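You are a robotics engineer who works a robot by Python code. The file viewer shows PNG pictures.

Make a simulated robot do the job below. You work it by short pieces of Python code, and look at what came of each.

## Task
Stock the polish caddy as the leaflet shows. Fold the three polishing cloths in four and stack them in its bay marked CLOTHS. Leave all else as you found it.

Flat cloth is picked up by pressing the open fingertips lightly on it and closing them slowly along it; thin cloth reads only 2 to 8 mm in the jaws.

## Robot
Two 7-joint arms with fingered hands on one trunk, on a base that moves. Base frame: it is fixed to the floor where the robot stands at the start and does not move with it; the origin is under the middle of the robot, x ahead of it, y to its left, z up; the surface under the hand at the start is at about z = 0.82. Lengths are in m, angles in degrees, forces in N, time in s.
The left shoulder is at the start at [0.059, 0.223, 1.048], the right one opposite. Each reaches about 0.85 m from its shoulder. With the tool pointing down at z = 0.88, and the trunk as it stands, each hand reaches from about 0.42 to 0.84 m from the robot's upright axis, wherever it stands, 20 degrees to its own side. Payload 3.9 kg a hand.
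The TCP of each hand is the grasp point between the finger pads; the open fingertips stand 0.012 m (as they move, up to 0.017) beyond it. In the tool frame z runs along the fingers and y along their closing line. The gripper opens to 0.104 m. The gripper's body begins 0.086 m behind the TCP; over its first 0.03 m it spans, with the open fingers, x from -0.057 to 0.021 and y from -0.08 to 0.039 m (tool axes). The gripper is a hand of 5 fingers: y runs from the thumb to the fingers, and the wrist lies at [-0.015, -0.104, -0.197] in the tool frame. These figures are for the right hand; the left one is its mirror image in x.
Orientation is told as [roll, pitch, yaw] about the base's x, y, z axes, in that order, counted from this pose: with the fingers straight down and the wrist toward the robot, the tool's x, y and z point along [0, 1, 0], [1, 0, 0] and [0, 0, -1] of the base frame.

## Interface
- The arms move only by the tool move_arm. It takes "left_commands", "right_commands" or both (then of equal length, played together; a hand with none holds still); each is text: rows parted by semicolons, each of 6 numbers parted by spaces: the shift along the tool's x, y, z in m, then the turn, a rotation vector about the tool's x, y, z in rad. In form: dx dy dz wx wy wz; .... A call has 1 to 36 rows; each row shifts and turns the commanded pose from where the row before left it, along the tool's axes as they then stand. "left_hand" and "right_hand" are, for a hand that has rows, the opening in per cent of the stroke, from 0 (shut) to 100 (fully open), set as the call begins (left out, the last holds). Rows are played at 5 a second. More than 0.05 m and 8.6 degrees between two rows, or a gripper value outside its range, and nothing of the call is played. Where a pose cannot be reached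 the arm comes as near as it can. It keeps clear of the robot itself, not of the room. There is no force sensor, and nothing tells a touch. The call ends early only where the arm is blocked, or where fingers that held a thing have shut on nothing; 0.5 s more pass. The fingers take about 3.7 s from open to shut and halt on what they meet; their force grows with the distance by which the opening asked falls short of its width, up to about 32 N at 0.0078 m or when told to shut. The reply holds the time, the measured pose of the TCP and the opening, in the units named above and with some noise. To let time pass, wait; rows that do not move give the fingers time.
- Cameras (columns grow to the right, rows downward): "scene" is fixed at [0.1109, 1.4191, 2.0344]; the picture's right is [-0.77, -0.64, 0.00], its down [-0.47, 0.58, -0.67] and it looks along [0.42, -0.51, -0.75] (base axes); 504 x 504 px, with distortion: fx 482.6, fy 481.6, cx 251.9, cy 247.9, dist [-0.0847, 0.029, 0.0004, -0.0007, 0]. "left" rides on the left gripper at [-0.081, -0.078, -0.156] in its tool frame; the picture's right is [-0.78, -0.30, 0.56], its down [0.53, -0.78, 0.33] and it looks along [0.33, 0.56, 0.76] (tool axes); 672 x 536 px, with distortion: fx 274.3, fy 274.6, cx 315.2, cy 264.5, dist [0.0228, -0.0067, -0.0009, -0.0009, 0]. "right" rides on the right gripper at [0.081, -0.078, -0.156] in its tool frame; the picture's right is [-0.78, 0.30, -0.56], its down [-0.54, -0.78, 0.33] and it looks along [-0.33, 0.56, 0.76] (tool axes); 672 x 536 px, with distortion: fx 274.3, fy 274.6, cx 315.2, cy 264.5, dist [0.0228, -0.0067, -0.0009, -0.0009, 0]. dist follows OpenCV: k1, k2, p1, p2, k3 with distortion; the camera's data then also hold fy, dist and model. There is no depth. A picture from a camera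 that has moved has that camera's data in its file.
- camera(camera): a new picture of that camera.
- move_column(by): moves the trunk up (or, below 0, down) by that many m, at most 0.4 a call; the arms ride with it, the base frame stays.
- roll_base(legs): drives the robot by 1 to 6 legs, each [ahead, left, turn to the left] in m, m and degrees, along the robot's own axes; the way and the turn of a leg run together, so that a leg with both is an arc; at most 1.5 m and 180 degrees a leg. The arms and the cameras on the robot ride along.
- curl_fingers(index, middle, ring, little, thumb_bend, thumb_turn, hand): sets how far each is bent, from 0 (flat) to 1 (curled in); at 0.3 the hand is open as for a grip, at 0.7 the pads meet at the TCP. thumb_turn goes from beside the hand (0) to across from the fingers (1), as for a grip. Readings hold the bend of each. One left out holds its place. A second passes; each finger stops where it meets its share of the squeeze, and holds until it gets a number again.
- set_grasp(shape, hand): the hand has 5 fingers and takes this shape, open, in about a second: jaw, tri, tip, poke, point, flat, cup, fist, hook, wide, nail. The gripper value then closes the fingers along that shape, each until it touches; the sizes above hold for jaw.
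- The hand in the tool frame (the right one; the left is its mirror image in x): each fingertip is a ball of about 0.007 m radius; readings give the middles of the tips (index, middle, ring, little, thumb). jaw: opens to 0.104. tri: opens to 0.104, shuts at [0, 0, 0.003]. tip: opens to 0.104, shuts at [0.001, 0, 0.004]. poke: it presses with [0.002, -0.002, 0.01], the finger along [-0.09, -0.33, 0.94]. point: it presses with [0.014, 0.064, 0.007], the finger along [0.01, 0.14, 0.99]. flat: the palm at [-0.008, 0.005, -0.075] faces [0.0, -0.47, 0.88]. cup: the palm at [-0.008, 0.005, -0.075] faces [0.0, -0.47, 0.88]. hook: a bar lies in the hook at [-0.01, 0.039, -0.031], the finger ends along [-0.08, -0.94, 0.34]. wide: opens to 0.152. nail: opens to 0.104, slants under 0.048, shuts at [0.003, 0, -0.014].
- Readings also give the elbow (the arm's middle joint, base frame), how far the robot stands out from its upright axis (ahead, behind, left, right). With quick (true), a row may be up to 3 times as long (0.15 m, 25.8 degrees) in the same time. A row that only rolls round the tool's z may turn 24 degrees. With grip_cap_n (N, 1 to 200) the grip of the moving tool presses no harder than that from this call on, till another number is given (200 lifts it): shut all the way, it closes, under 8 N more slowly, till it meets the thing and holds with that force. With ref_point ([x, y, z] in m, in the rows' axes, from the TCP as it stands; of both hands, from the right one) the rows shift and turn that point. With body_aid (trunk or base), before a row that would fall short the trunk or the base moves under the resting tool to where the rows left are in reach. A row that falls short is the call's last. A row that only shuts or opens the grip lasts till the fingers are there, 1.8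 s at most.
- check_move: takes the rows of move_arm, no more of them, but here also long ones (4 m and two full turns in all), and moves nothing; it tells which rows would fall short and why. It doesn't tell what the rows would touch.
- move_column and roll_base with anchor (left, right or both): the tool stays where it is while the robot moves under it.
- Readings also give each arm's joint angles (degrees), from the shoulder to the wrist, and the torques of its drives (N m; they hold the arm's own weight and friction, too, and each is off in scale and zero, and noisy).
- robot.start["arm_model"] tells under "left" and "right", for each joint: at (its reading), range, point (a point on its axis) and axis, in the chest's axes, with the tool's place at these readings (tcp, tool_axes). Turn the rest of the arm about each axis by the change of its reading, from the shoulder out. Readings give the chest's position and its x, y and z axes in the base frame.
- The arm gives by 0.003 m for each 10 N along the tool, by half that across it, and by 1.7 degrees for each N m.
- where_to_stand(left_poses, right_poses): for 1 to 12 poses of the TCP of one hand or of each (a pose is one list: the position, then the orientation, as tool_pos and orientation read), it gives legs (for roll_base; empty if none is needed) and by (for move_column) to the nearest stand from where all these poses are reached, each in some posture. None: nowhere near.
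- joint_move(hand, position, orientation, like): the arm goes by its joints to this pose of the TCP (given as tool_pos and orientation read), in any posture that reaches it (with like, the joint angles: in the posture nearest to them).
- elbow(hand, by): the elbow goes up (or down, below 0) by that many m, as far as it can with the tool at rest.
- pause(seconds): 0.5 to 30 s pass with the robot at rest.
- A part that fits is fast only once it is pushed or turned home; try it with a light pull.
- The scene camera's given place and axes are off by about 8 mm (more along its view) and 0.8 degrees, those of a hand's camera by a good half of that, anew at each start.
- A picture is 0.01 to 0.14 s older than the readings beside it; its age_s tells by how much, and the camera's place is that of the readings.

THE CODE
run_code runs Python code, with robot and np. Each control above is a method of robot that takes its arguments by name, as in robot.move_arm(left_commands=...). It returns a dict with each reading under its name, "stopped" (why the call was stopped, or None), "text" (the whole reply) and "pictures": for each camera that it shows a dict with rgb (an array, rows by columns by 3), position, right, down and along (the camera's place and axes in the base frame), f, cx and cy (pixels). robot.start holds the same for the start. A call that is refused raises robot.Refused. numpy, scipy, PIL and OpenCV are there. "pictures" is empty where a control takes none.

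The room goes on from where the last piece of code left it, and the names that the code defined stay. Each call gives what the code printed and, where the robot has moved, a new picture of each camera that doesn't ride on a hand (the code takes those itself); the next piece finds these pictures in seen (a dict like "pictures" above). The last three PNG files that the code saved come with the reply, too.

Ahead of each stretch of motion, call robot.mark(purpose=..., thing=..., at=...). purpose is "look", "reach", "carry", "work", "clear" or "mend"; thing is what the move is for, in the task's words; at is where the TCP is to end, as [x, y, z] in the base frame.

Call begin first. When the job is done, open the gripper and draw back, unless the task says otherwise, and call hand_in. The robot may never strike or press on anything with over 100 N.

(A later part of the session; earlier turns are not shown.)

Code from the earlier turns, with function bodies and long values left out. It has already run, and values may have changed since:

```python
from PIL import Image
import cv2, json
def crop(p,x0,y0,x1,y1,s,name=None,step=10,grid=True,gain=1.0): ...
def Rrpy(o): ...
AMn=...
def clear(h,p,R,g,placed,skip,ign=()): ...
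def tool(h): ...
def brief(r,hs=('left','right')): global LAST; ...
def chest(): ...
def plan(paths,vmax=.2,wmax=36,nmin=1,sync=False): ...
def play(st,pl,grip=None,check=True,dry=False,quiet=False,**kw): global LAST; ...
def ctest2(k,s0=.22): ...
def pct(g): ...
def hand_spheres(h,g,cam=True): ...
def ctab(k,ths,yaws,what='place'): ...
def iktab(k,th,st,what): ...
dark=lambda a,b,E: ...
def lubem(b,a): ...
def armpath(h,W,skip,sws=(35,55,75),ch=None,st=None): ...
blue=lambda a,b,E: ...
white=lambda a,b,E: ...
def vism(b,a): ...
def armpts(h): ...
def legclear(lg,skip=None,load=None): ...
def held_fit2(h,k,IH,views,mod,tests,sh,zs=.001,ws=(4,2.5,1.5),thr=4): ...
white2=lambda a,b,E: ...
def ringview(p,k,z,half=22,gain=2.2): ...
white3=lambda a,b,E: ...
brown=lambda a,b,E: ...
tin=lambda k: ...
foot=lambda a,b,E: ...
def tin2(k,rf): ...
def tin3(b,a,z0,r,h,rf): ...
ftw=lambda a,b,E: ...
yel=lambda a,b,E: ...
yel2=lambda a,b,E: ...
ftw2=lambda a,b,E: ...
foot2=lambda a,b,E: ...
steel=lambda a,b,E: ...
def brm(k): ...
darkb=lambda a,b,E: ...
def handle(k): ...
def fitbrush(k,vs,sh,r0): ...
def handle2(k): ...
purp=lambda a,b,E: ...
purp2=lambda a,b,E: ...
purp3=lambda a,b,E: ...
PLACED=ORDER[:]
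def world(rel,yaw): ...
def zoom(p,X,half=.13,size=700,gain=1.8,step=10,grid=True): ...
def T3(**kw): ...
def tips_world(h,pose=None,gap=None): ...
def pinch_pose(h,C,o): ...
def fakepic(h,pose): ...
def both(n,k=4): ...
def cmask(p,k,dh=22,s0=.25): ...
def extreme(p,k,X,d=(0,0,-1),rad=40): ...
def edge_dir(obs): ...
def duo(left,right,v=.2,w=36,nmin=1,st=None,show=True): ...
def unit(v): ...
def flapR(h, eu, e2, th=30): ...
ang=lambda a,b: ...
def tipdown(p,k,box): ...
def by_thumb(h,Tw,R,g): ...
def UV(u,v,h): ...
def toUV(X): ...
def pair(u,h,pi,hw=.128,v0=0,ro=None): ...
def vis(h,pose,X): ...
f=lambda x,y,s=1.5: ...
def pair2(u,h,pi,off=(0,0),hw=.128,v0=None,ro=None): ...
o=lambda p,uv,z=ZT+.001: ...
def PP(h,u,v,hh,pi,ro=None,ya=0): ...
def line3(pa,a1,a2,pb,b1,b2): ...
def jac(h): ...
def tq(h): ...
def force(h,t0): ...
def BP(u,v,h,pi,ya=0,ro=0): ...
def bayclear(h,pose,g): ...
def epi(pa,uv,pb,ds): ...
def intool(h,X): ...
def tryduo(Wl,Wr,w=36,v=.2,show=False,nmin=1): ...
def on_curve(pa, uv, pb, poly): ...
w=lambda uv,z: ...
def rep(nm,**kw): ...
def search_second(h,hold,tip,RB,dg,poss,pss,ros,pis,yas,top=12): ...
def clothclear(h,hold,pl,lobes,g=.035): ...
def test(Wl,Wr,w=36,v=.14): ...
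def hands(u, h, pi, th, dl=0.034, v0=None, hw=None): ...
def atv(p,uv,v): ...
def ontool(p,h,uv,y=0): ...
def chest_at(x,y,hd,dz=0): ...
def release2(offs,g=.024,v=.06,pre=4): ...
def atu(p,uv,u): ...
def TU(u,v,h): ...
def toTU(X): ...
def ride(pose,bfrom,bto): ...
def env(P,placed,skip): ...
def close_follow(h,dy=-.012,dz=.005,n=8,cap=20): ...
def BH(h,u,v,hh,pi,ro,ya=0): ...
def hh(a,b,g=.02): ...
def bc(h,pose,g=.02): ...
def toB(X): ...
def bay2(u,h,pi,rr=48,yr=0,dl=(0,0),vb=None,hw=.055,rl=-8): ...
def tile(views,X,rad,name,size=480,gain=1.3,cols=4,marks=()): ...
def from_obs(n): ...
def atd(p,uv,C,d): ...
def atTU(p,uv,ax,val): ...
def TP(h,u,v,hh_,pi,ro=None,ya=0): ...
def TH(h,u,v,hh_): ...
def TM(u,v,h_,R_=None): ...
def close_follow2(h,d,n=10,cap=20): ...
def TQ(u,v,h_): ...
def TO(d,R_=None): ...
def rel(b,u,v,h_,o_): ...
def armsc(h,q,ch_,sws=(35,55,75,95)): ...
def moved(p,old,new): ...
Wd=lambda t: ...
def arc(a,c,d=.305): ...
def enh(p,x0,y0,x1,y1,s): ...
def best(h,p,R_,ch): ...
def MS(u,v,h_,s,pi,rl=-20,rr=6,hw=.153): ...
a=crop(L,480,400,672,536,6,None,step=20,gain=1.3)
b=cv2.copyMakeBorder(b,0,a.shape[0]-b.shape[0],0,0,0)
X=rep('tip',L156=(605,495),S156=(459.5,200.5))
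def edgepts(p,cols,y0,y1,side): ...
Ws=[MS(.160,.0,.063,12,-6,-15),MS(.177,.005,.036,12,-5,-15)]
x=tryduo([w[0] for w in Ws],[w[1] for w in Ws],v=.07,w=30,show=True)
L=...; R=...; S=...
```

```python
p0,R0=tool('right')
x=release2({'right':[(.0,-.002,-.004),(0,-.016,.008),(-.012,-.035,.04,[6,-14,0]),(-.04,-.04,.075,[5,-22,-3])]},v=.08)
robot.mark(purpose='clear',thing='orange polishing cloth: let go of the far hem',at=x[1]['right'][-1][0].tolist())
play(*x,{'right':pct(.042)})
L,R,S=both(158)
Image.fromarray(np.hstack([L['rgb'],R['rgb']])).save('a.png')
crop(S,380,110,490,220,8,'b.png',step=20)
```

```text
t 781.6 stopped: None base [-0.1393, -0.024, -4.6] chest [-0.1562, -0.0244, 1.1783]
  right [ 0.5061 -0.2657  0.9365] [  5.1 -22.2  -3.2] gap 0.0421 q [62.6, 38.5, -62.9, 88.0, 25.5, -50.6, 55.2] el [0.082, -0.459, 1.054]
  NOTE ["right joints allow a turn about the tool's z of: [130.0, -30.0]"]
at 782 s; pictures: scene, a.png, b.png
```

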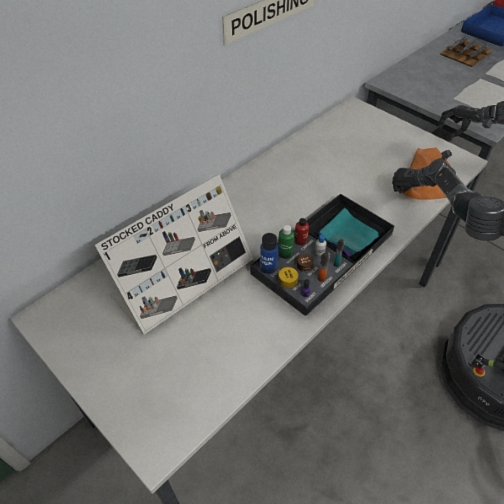

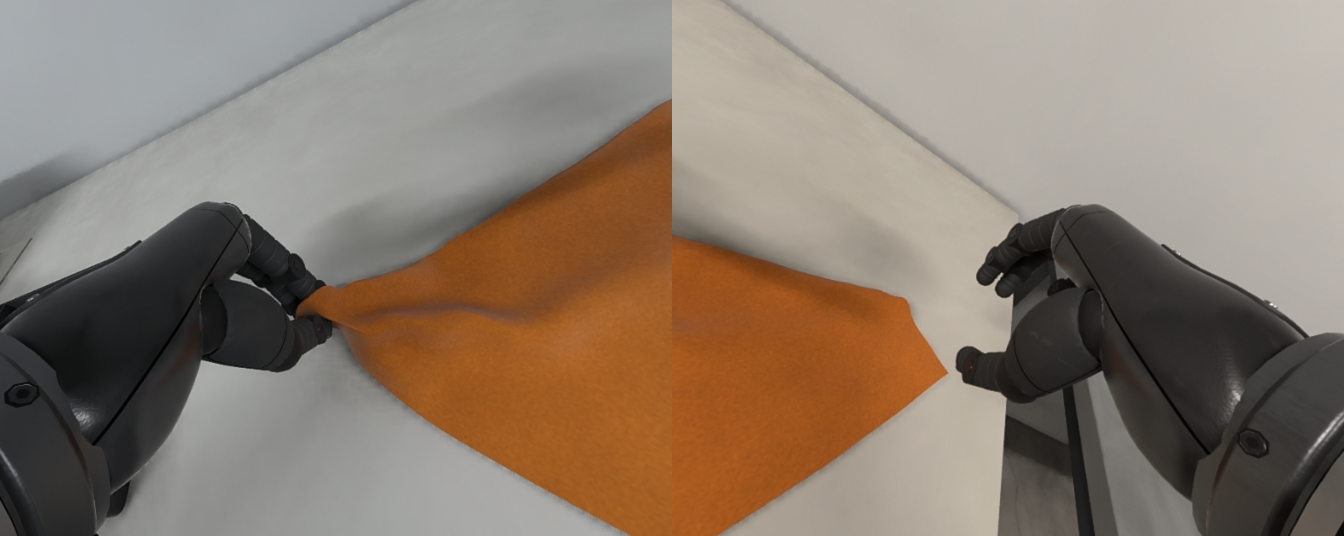

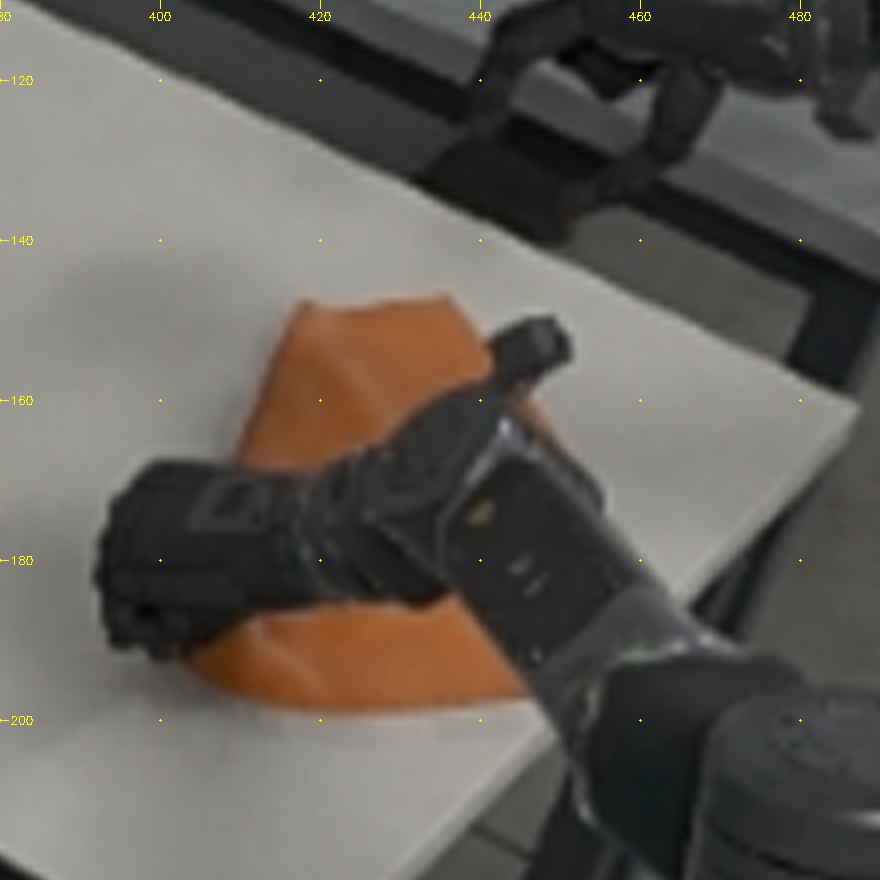

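```python
RS=Rrpy([0,-60,-25]);G_=.042
SO2=(by_thumb('right',TU(-.082,-.005,-.024),RS,G_),RS)
Wr=[(TU(.05,-.16,.108),Rrpy([3,-38,-12])),(TU(-.048,-.075,.06),Rrpy([1,-54,-21])),SO2]
st={'right':tool('right')};pl=plan({'right':[st['right']]+Wr},.18,32)
ch=chest()
print([(round(clear('right',p,R_,G_,PLACED,None)[0]*1000),best('right',p,R_,ch)[:3]) for p,R_ in pl['right']])
play(st,pl,dry=True);print(toTU(SO2[0]))
```

```text
[(92, (52, 50, 227)), (90, (44, 50, 224)), (87, (35, 50, 196)), (82, (28, 50, 166)), (76, (24, 10, 57)), (67, (23, 10, 35)), (62, (25, 30, 52)), (62, (29, 30, 34)), (64, (30, 30, 23)), (60, (24, 30, 22)), (53, (21, 30, 23)), (50, (19, 30, 23))]
in reach, rows 12
[-0.0713 -0.0089  0.0017]
at 782 s; pictures: scene
```

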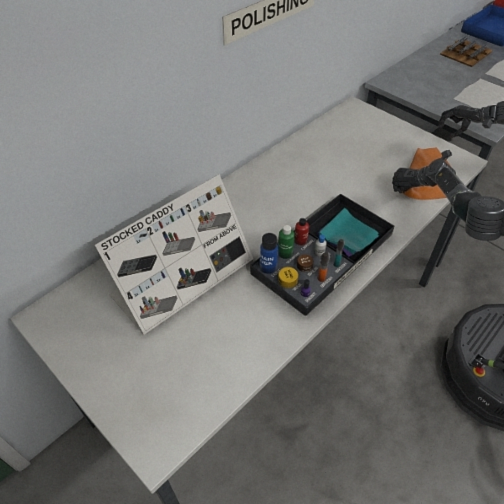

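```python
robot.mark(purpose='reach',thing='orange polishing cloth: second corner',at=SO2[0].tolist())
play(st,pl)
L,R,S=both(159)
Image.fromarray(np.hstack([L['rgb'],R['rgb']])).save('a.png')
crop(R,140,200,400,400,6,'b.png',step=20,gain=1.3)
```

```text
t 784.5 stopped: None base [-0.1393, -0.0241, -4.6] chest [-0.1573, -0.0227, 1.1786]
  right [ 0.2821 -0.0696  0.8237] [  0.1 -60.1 -25. ] gap 0.0421 q [24.3, 6.5, -82.3, 88.2, -73.5, -100.2, 93.6] el [-0.013, -0.278, 0.875]
  NOTE ["right joints allow a turn about the tool's z of: [40.0, -270.0]"]
at 785 s; pictures: scene, a.png, b.png
```

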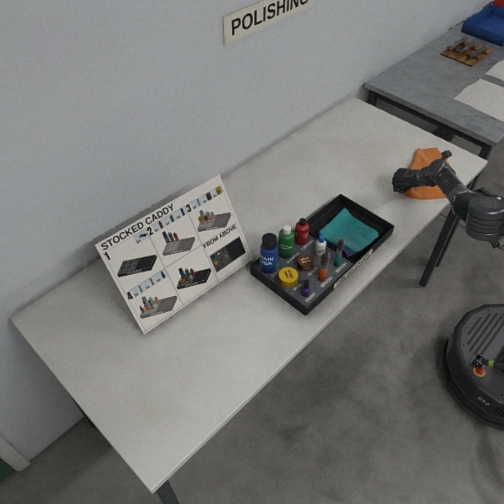

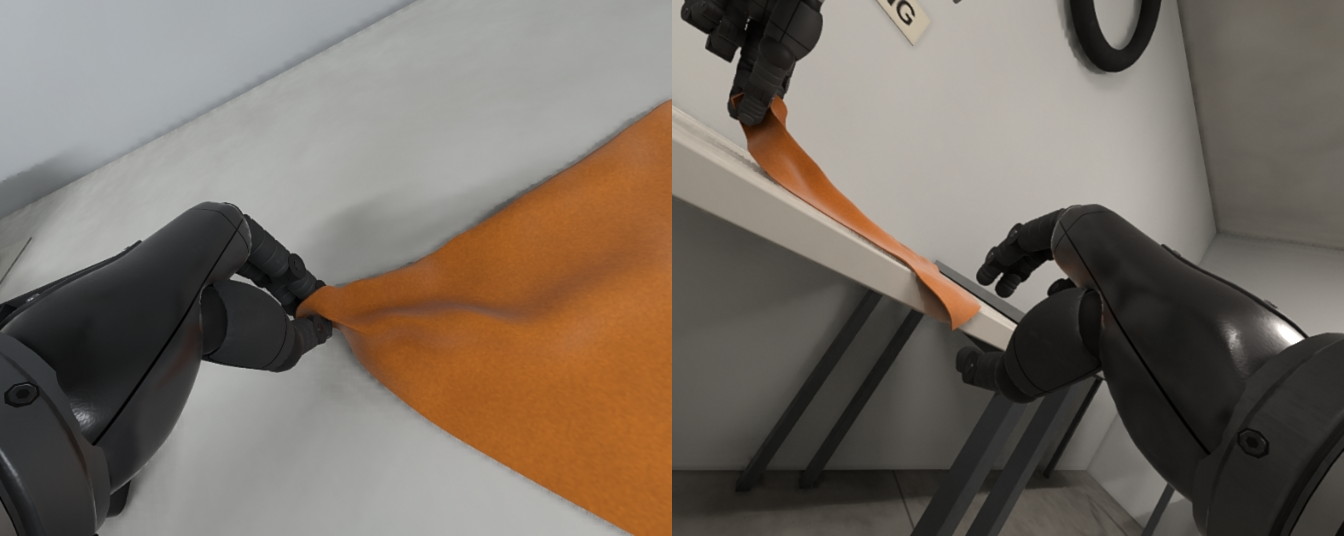

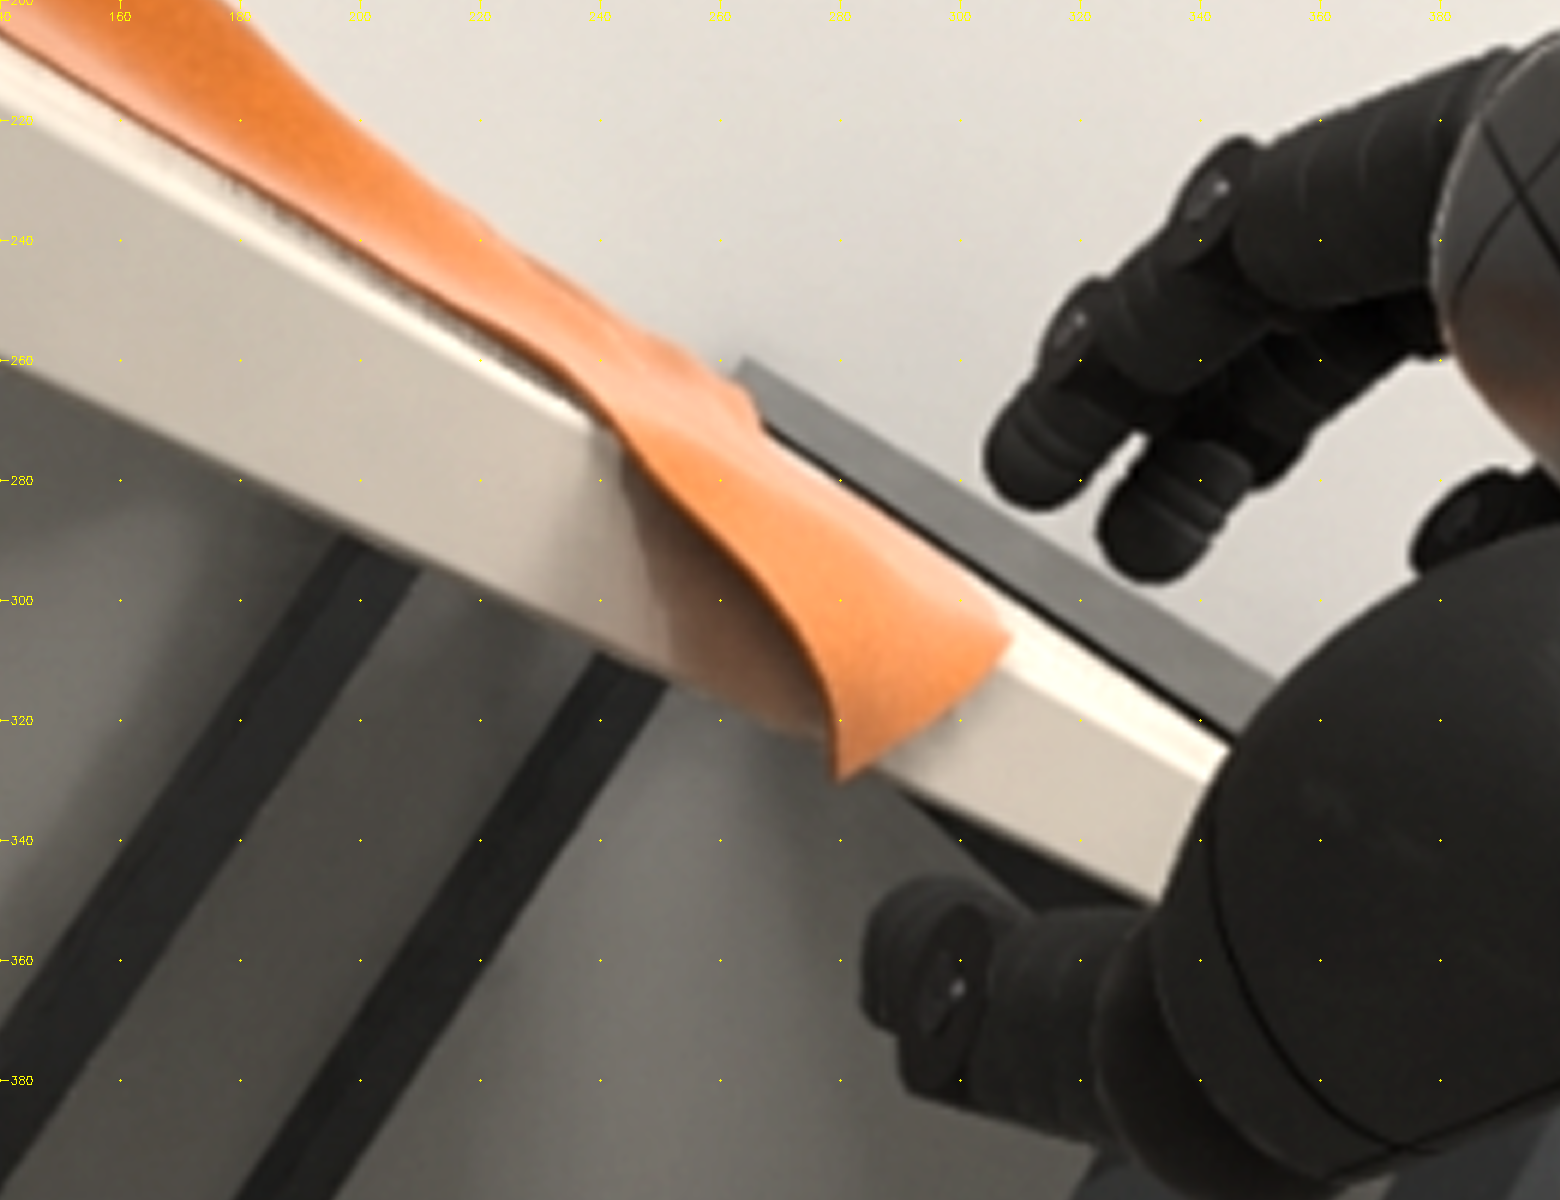

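```python
for v_ in(-.02,-.03,-.04): print('tip',atTU(R,(280,330),1,v_))
print('e1 cross',atTU(R,(236,263),0,0.),atTU(R,(240,268),0,-.003))
print('other cross',atTU(R,(309,306),0,0.),atTU(R,(300,318),0,-.008))
print('table top edge',atTU(R,(160,229),0,0),atTU(R,(230,268),0,0),atTU(R,(340,330),0,0),'bottom',atTU(R,(160,269),0,0),atTU(R,(330,349),0,0))
for uv,v_ in(((252,283),-.0),((268,298),-.01),((277,312),-.02)): print(atTU(R,uv,1,v_))
print(toTU(R['position']),toTU(tips_world('right')))
crop(R,20,60,180,220,7,'a.png',step=20,gain=1.5)
```

```text
tip [-0.0391 -0.02   -0.0242]
tip [-0.0275 -0.03   -0.0268]
tip [-0.0158 -0.04   -0.0294]
e1 cross [0.     0.0225 0.0006] [-0.003   0.0188 -0.001 ]
other cross [ 0.     -0.0688  0.0006] [-0.008  -0.0598 -0.013 ]
table top edge [ 0.      0.08   -0.0053] [-0.      0.0244 -0.0051] [ 0.     -0.1295 -0.0049] bottom [ 0.      0.0659 -0.0287] [ 0.     -0.1318 -0.029 ]
[ 0.0008  0.     -0.0071]
[-0.0166 -0.01   -0.0097]
[-0.0238 -0.02   -0.0154]
[-0.2036  0.1207  0.0119] [[-0.0525 -0.0058  0.0232]
 [-0.0585 -0.0238  0.0237]
 [-0.083  -0.005  -0.0257]]
at 785 s; pictures: a.png
```

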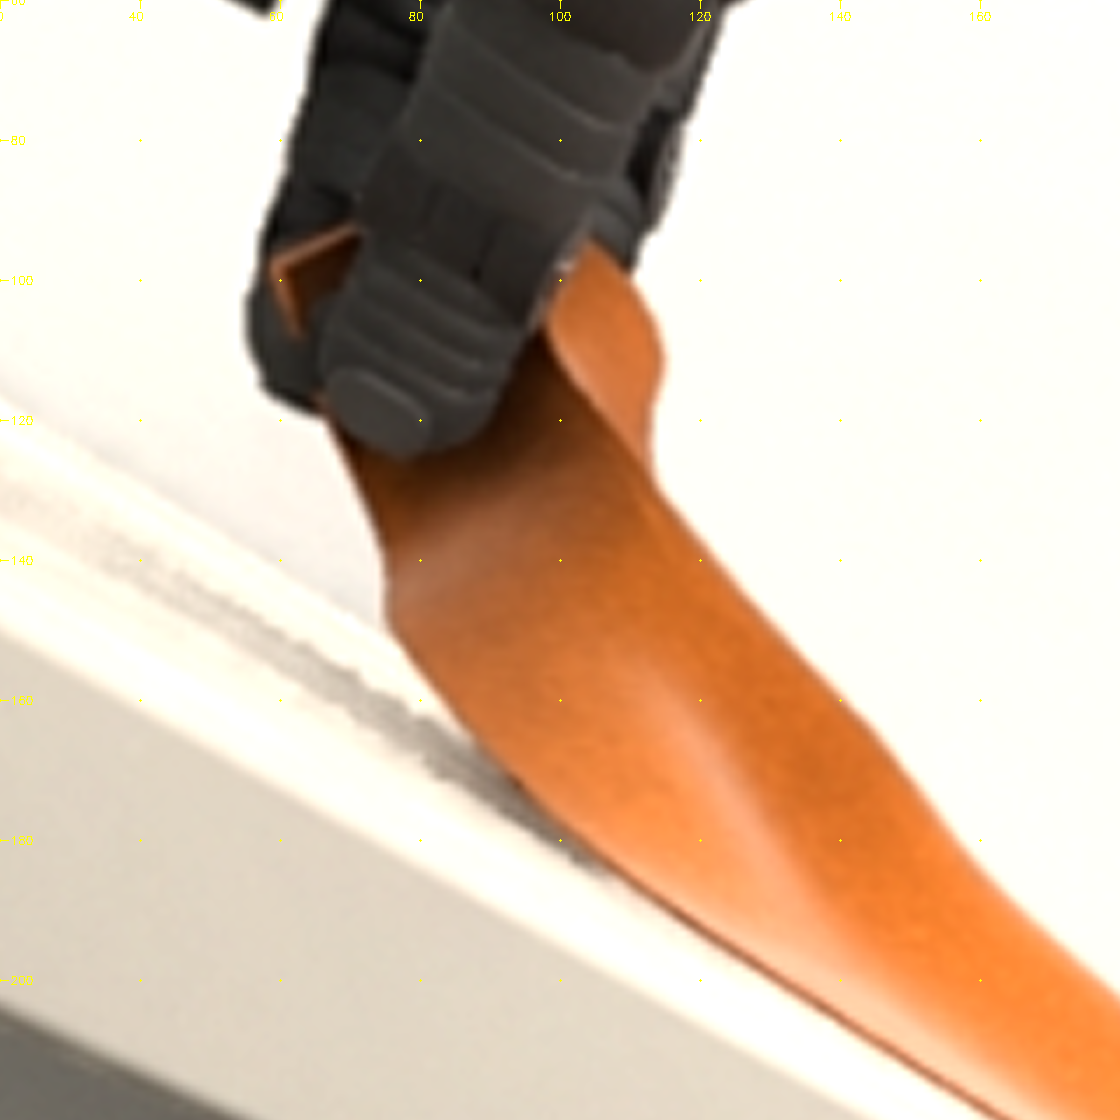

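```python
print(AMn['right']['rng'].tolist())
for o_ in([0,-60,-25],[0,-70,-25],[0,-78,-25],[0,-78,-15],[0,-85,-20]):
    R_=Rrpy(o_);p=by_thumb('right',TU(-.0115,-.03,-.02),R_,.042)
    Sx=hand_spheres('right',.042);P=Sx[:,:3]@R_.T+p;th_=[i for i in range(len(Sx)) if Sx[i,1]<-.02 and Sx[i,2]>-.06]
    print(o_,best('right',p,R_,ch),round(clear('right',p,R_,.042,PLACED,None)[0]*1000),clear('right',p,R_,.042,PLACED,None)[1])
    print(np.c_[toTU(P[th_]),Sx[th_,3]].round(3).tolist()[:8])
```

```text
[[-66.0, 170.0], [-23.0, 147.0], [-147.0, 147.0], [2.0, 144.0], [-164.0, 164.0], [-115.0, 115.0], [-172.0, 172.0]]
[0, -60, -25] (28, 30, 52, np.float64(0.87)) 3 table
[[-0.061, -0.012, -0.005, 0.014], [-0.061, -0.012, -0.005, 0.014], [-0.051, -0.016, -0.008, 0.013], [-0.041, -0.019, -0.011, 0.012], [-0.031, -0.023, -0.014, 0.01], [-0.021, -0.026, -0.017, 0.009], [-0.011, -0.03, -0.02, 0.008]]
[0, -70, -25] (27, 30, 43, np.float64(0.87)) 3 table
[[-0.063, -0.011, -0.014, 0.014], [-0.063, -0.011, -0.014, 0.014], [-0.052, -0.015, -0.015, 0.013], [-0.042, -0.019, -0.017, 0.012], [-0.032, -0.023, -0.018, 0.01], [-0.022, -0.026, -0.019, 0.009], [-0.011, -0.03, -0.02, 0.008]]
[0, -78, -25] (25, 30, 33, np.float64(0.87)) 3 table
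[[-0.063, -0.011, -0.022, 0.014], [-0.063, -0.011, -0.022, 0.014], [-0.053, -0.015, -0.022, 0.013], [-0.042, -0.019, -0.021, 0.012], [-0.032, -0.022, -0.021, 0.01], [-0.022, -0.026, -0.02, 0.009], [-0.011, -0.03, -0.02, 0.008]]
[0, -78, -15] (30, 30, 51, np.float64(0.86)) 3 table
[[-0.065, -0.02, -0.022, 0.014], [-0.065, -0.02, -0.022, 0.014], [-0.054, -0.022, -0.022, 0.013], [-0.044, -0.024, -0.021, 0.012], [-0.033, -0.026, -0.021, 0.01], [-0.022, -0.028, -0.02, 0.009], [-0.011, -0.03, -0.02, 0.008]]
[0, -85, -20] (26, 30, 34, np.float64(0.87)) 3 table
[[-0.064, -0.016, -0.029, 0.014], [-0.064, -0.016, -0.029, 0.014], [-0.053, -0.019, -0.027, 0.013], [-0.043, -0.022, -0.025, 0.012], [-0.032, -0.024, -0.023, 0.01], [-0.022, -0.027, -0.022, 0.009], [-0.011, -0.03, -0.02, 0.008]]
at 785 s; pictures: none, as the robot has not moved
```

```python
G_=.056;RS=Rrpy([0,-75,-25])
path=[((-.055,-.011,-.04),Rrpy([0,-69,-25])),((-.026,-.019,-.045),RS),((-.0135,-.0225,-.037),RS),((-.012,-.023,-.026),RS),((-.0125,-.0235,-.016),RS)]
Wr=[(by_thumb('right',TU(*t),R_,G_),R_) for t,R_ in path]
st={'right':tool('right')};pl=plan({'right':[st['right']]+Wr},.04,24)
print([(round(clear('right',p,R_,G_,PLACED,None)[0]*1000)) for p,R_ in pl['right']])
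robot.mark(purpose='reach',thing='orange polishing cloth: second corner',at=Wr[-1][0].tolist())
play(st,pl,{'right':pct(G_)})
L,R,S=both(160)
print(toTU(tips_world('right')))
crop(R,180,220,400,420,7,'b.png',step=20,gain=1.3)
```

```text
[48, 43, 38, 32, 27, 22, 18, 15, 12, 6, 4, 4, 4, 4]
t 787.7 stopped: None base [-0.1393, -0.0241, -4.6] chest [-0.1567, -0.0229, 1.1779]
  right [ 0.3457 -0.0921  0.8412] [ -1.5 -74.9 -23.6] gap 0.0546 q [31.4, 5.6, -83.1, 73.1, -79.5, -98.4, 103.6] el [0.023, -0.276, 0.892]
  NOTE ["right joints allow a turn about the tool's z of: [40.0, -270.0]"]
[[ 0.0093 -0.0207  0.0515]
 [ 0.0027 -0.0385  0.0521]
 [-0.0122 -0.0241 -0.0163]]
at 788 s; pictures: scene, b.png
```

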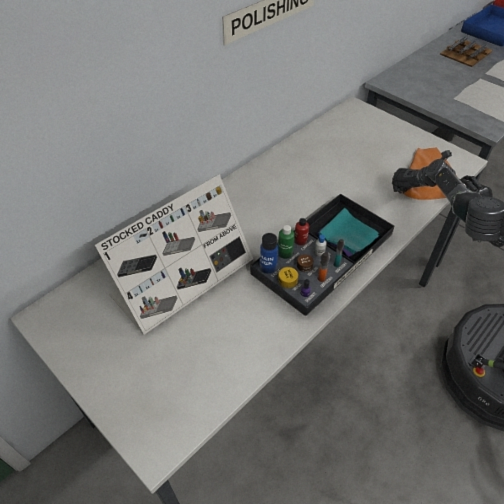

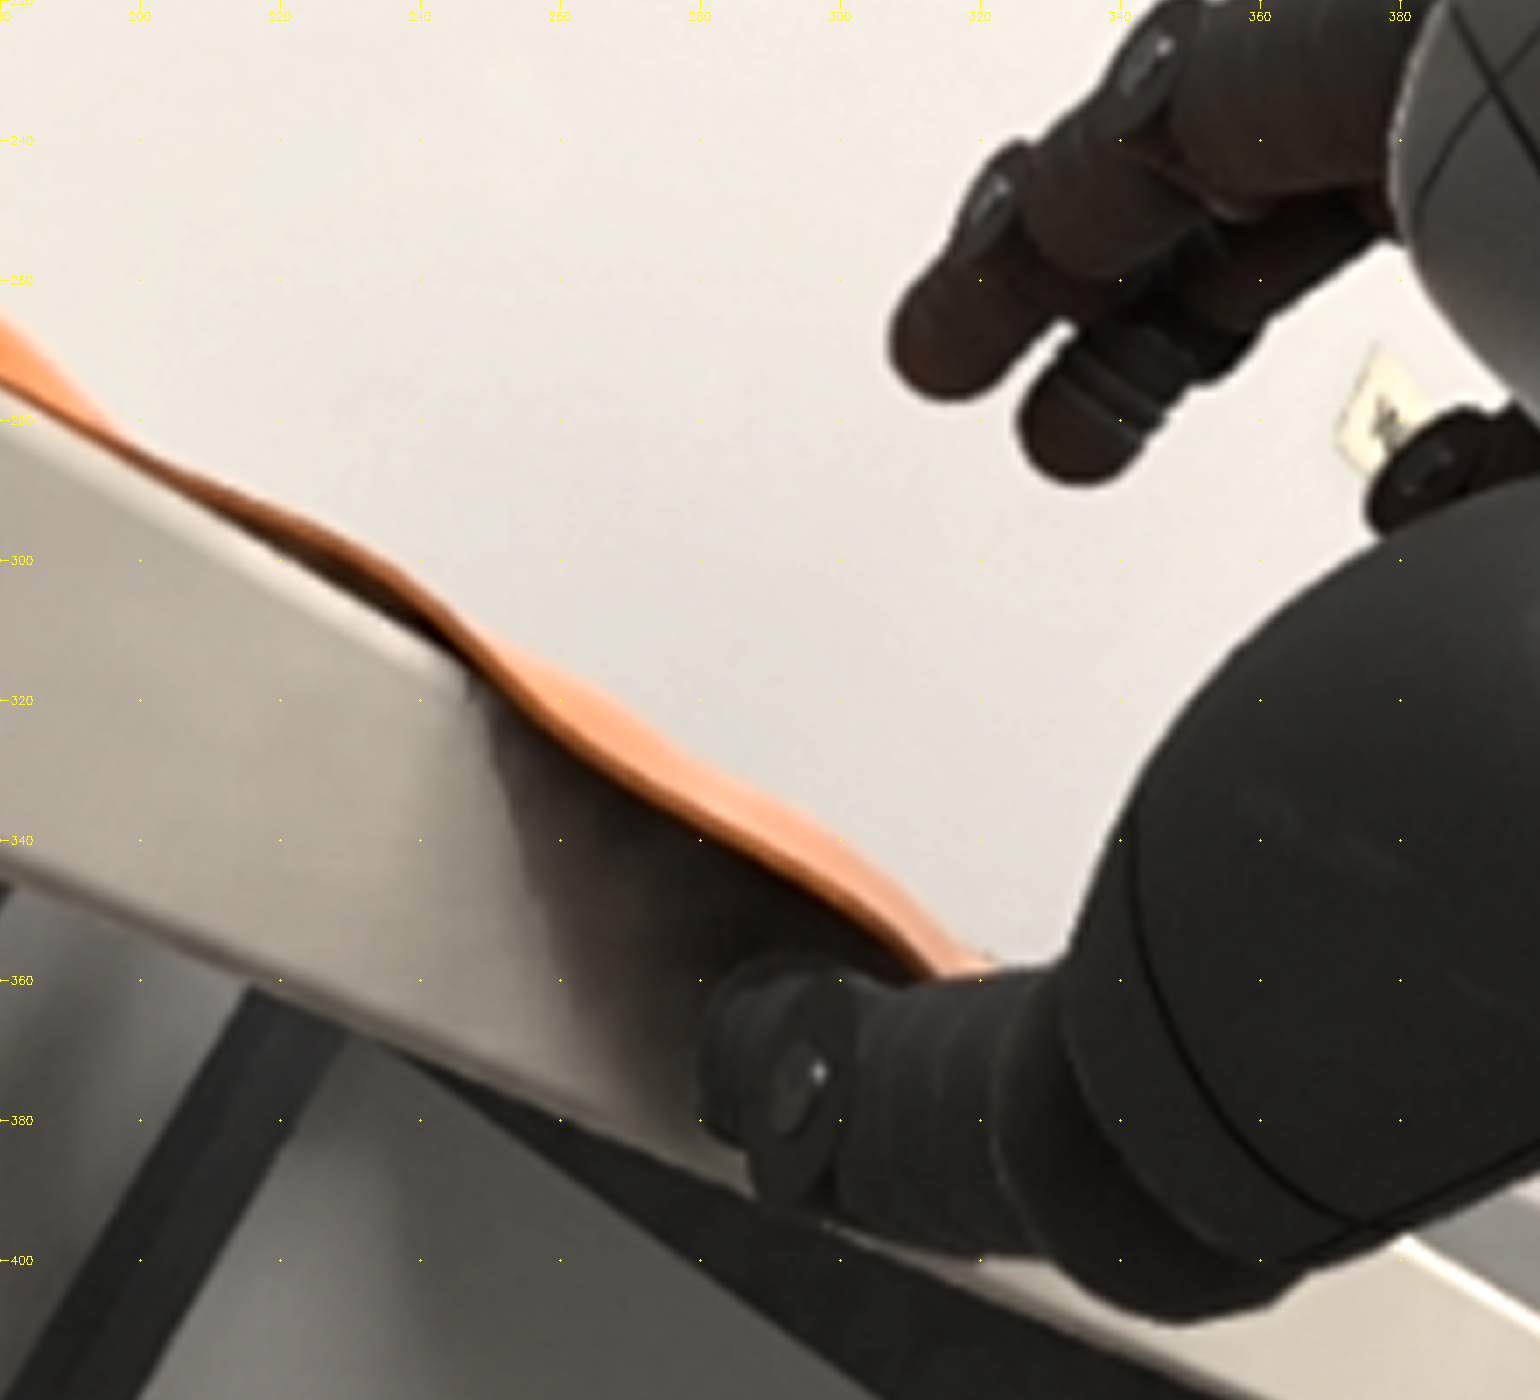

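```python
G_=.03
Wr=[(by_thumb('right',TU(-.0135,-.0245,-.001),RS,G_),RS)]
st={'right':tool('right')};pl=plan({'right':[st['right']]+Wr},.03,24,nmin=5)
print(toTU(st['right'][0]),toTU(Wr[0][0]))
play(st,pl,{'right':pct(G_)})
L,R,S=both(161)
print(toTU(tips_world('right')))
crop(R,180,220,400,420,7,'b.png',step=20,gain=1.3)
crop(S,400,130,490,220,8,'a.png',step=20)
```

```text
[-0.0063 -0.0257  0.019 ] [-0.0109 -0.0255  0.021 ]
t 789.1 stopped: None base [-0.1393, -0.0241, -4.6] chest [-0.1569, -0.0229, 1.1779]
  right [ 0.3412 -0.0914  0.8428] [ -0.  -75.1 -25.1] gap 0.0301 q [31.1, 5.7, -83.2, 73.8, -80.0, -99.0, 103.4] el [0.022, -0.276, 0.891]
  NOTE ["right joints allow a turn about the tool's z of: [40.0, -270.0]"]
[[ 0.0007 -0.0205  0.0407]
 [-0.0049 -0.0378  0.0411]
 [-0.0125 -0.0245 -0.0014]]
at 789 s; pictures: scene, b.png, a.png
```

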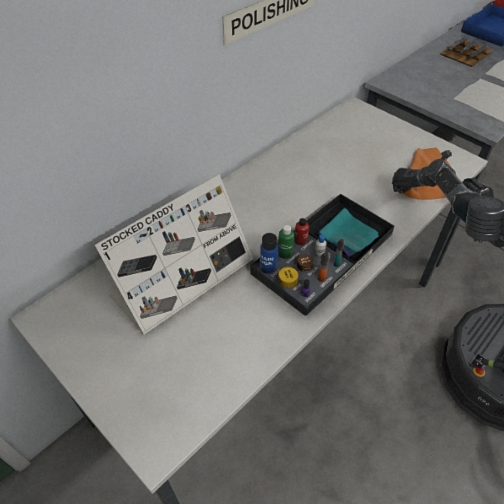

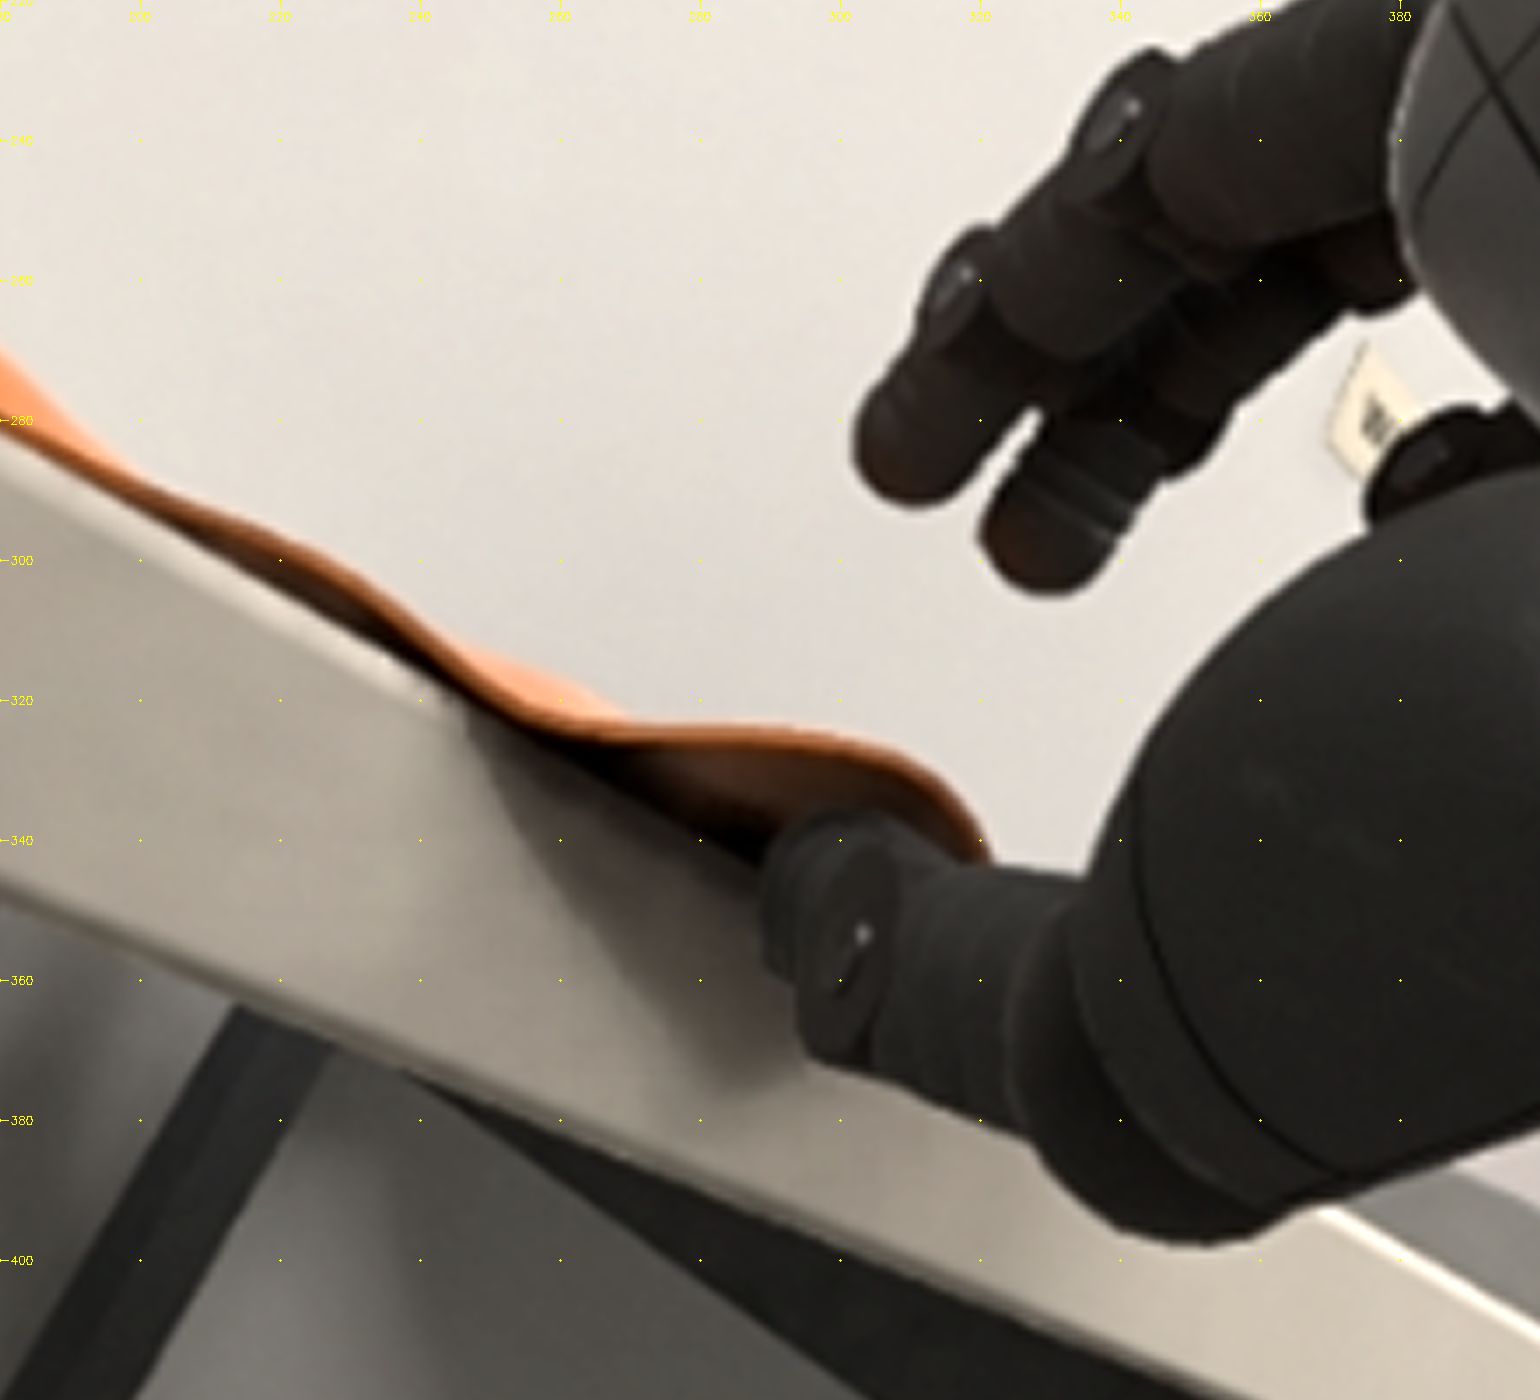

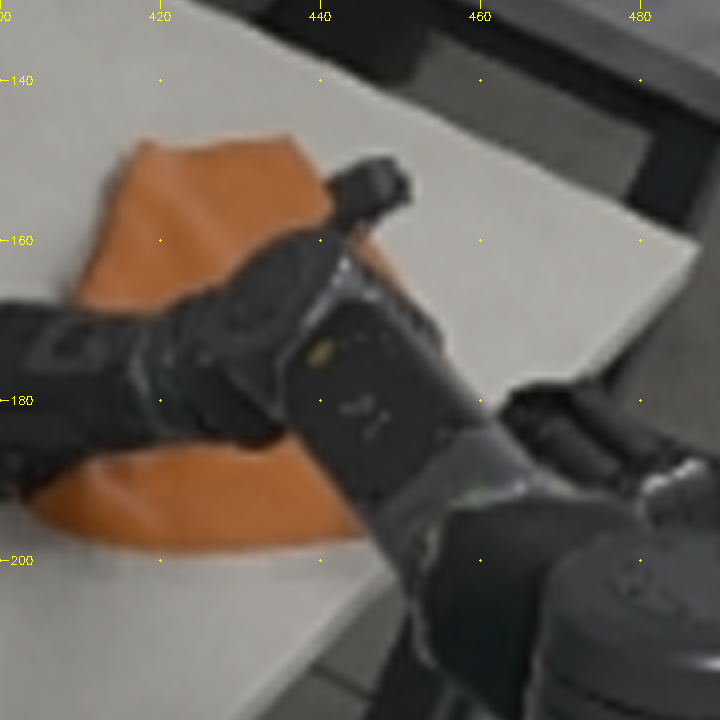

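```python
close_follow2('right',(-.001,-.008,.003),n=8)
L,R,S=both(162)
print(toTU(tips_world('right')))
crop(R,180,220,400,420,7,'b.png',step=20,gain=1.3)
```

```text
t 791.1 stopped: None base [-0.1393, -0.0241, -4.6] chest [-0.1569, -0.0229, 1.1779]
  right [ 0.3415 -0.0928  0.834 ] [  0.  -75.1 -25.2] gap 0.0 q [30.7, 5.3, -83.2, 71.8, -80.2, -98.9, 105.1] el [0.02, -0.274, 0.89]
  NOTE ["right joints allow a turn about the tool's z of: [40.0, -270.0]"]
[[-0.0029 -0.0188  0.0119]
 [-0.0124 -0.0381  0.0101]
 [-0.0082 -0.0271  0.0041]]
at 791 s; pictures: scene, b.png
```

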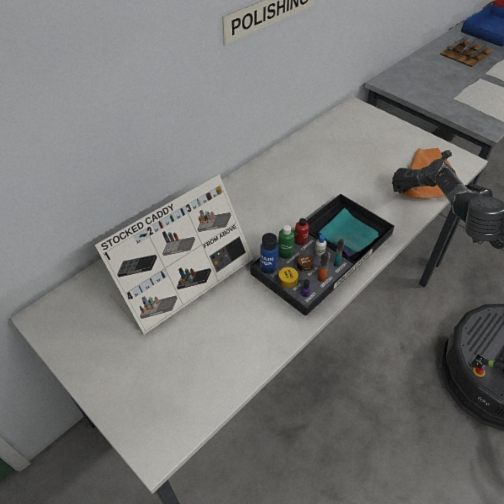

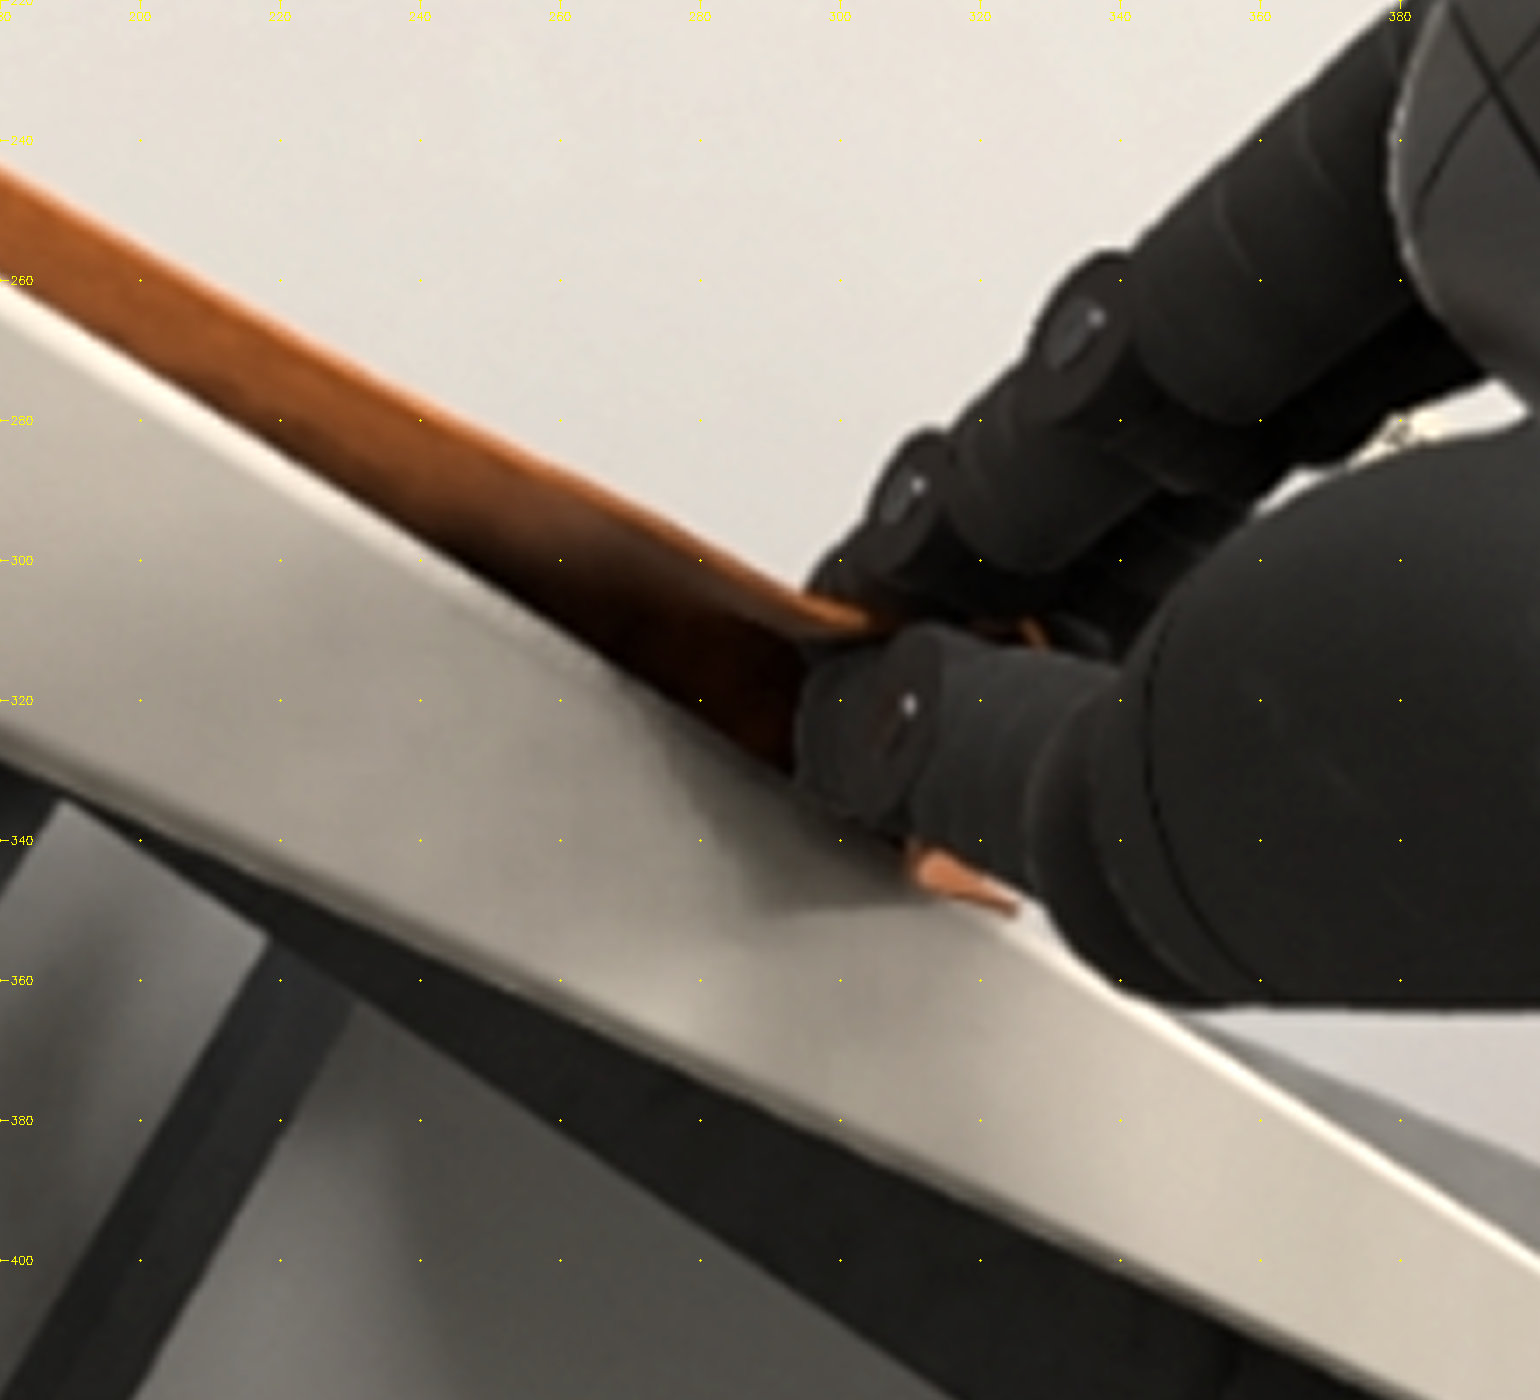

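```python
RO={'left':-8,'right':16};HW=.116;V0=-.02
Wl=[pinch_pose('left',TU(.126,.136,.098),[-14,-7,0]),pinch_pose('left',TU(.077,.116,.195),[-11,-8,-2]),pinch_pose('left',TU(.015,.101,.29),[-9,-8,-4]),TP('left',-.036,V0+HW,.345,-8)]
Wr=[pinch_pose('right',TU(-.012,-.05,.075),[4,-62,-22]),pinch_pose('right',TU(-.018,-.095,.19),[10,-38,-15]),pinch_pose('right',TU(-.028,-.125,.30),[14,-18,-8]),TP('right',-.036,V0-HW,.36,-8)]
x=tryduo(Wl,Wr,v=.13,w=28,show=True)
```

```text
dist [241, 238, 236, 233, 232, 230, 230, 229, 228, 228, 227, 228, 229, 231, 233, 234]
clear 75 rows 16
{'left': [30, 30, 30, 30, 30, 30, 30, 30, 30, 30, 30, 30, 30, 29, 27, 27], 'right': [4, 6, 8, 10, 12, 14, 15, 11, 9, 8, 9, 11, 15, 19, 23, 26]}
ok rows 16 dist 0.227 0.241
at 791 s; pictures: scene
```

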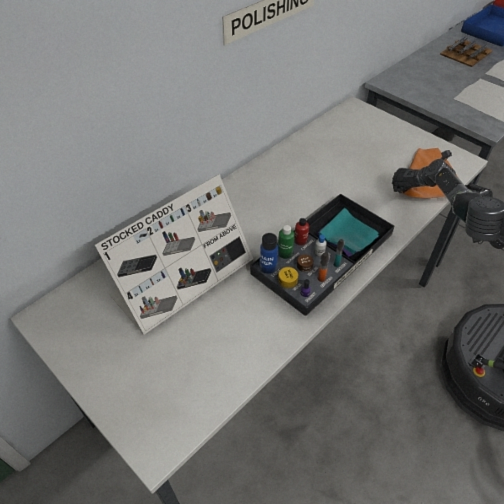

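```python
Wr=[pinch_pose('right',TU(-.010,-.047,.075),[4,-57,-22]),pinch_pose('right',TU(-.014,-.095,.19),[10,-31,-15]),pinch_pose('right',TU(-.026,-.126,.30),[14,-14,-8]),TP('right',-.036,V0-HW,.36,-8)]
x=tryduo(Wl,Wr,v=.13,w=28,show=True)
if x:
    robot.mark(purpose='work',thing='orange polishing cloth: lift and spread by two corners',at=Wr[-1][0].tolist())
    play(*x);brief(robot.pause(seconds=1.5),())
    L,R,S=both(163)
    Image.fromarray(np.hstack([L['rgb'],R['rgb']])).save('a.png')
    crop(S,380,70,504,230,6,'b.png',step=20)
```

```text
dist [240, 236, 231, 228, 225, 223, 223, 224, 224, 224, 225, 226, 227, 229, 231, 233, 234]
clear 71 rows 17
{'left': [30, 30, 30, 30, 30, 30, 30, 30, 30, 30, 30, 30, 30, 30, 28, 27, 27], 'right': [4, 5, 7, 8, 10, 12, 20, 16, 13, 11, 11, 12, 15, 18, 21, 24, 26]}
ok rows 17 dist 0.223 0.24
t 795.8 stopped: None base [-0.1393, -0.0241, -4.6] chest [-0.1575, -0.0242, 1.1789]
  left [0.3246 0.0319 1.1699] [-8.3 -8.2 -4.9] gap 0.0 q [119.1, 42.1, -87.6, 118.4, 74.7, -81.2, 81.1] el [0.144, 0.38, 1.295]
  right [ 0.3061 -0.2016  1.1855] [16.1 -8.  -5. ] gap 0.0 q [78.6, 36.1, -34.0, 118.8, 60.7, -107.1, 62.8] el [0.113, -0.456, 1.131]
  NOTE ["left joints allow a turn about the tool's z of: [220.0, -140.0]", "right joints allow a turn about the tool's z of: [150.0, -210.0]"]
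t 798.1 stopped: None base [-0.1393, -0.0241, -4.6] chest [-0.1574, -0.0242, 1.1789]
at 798 s; pictures: scene, a.png, b.png
```

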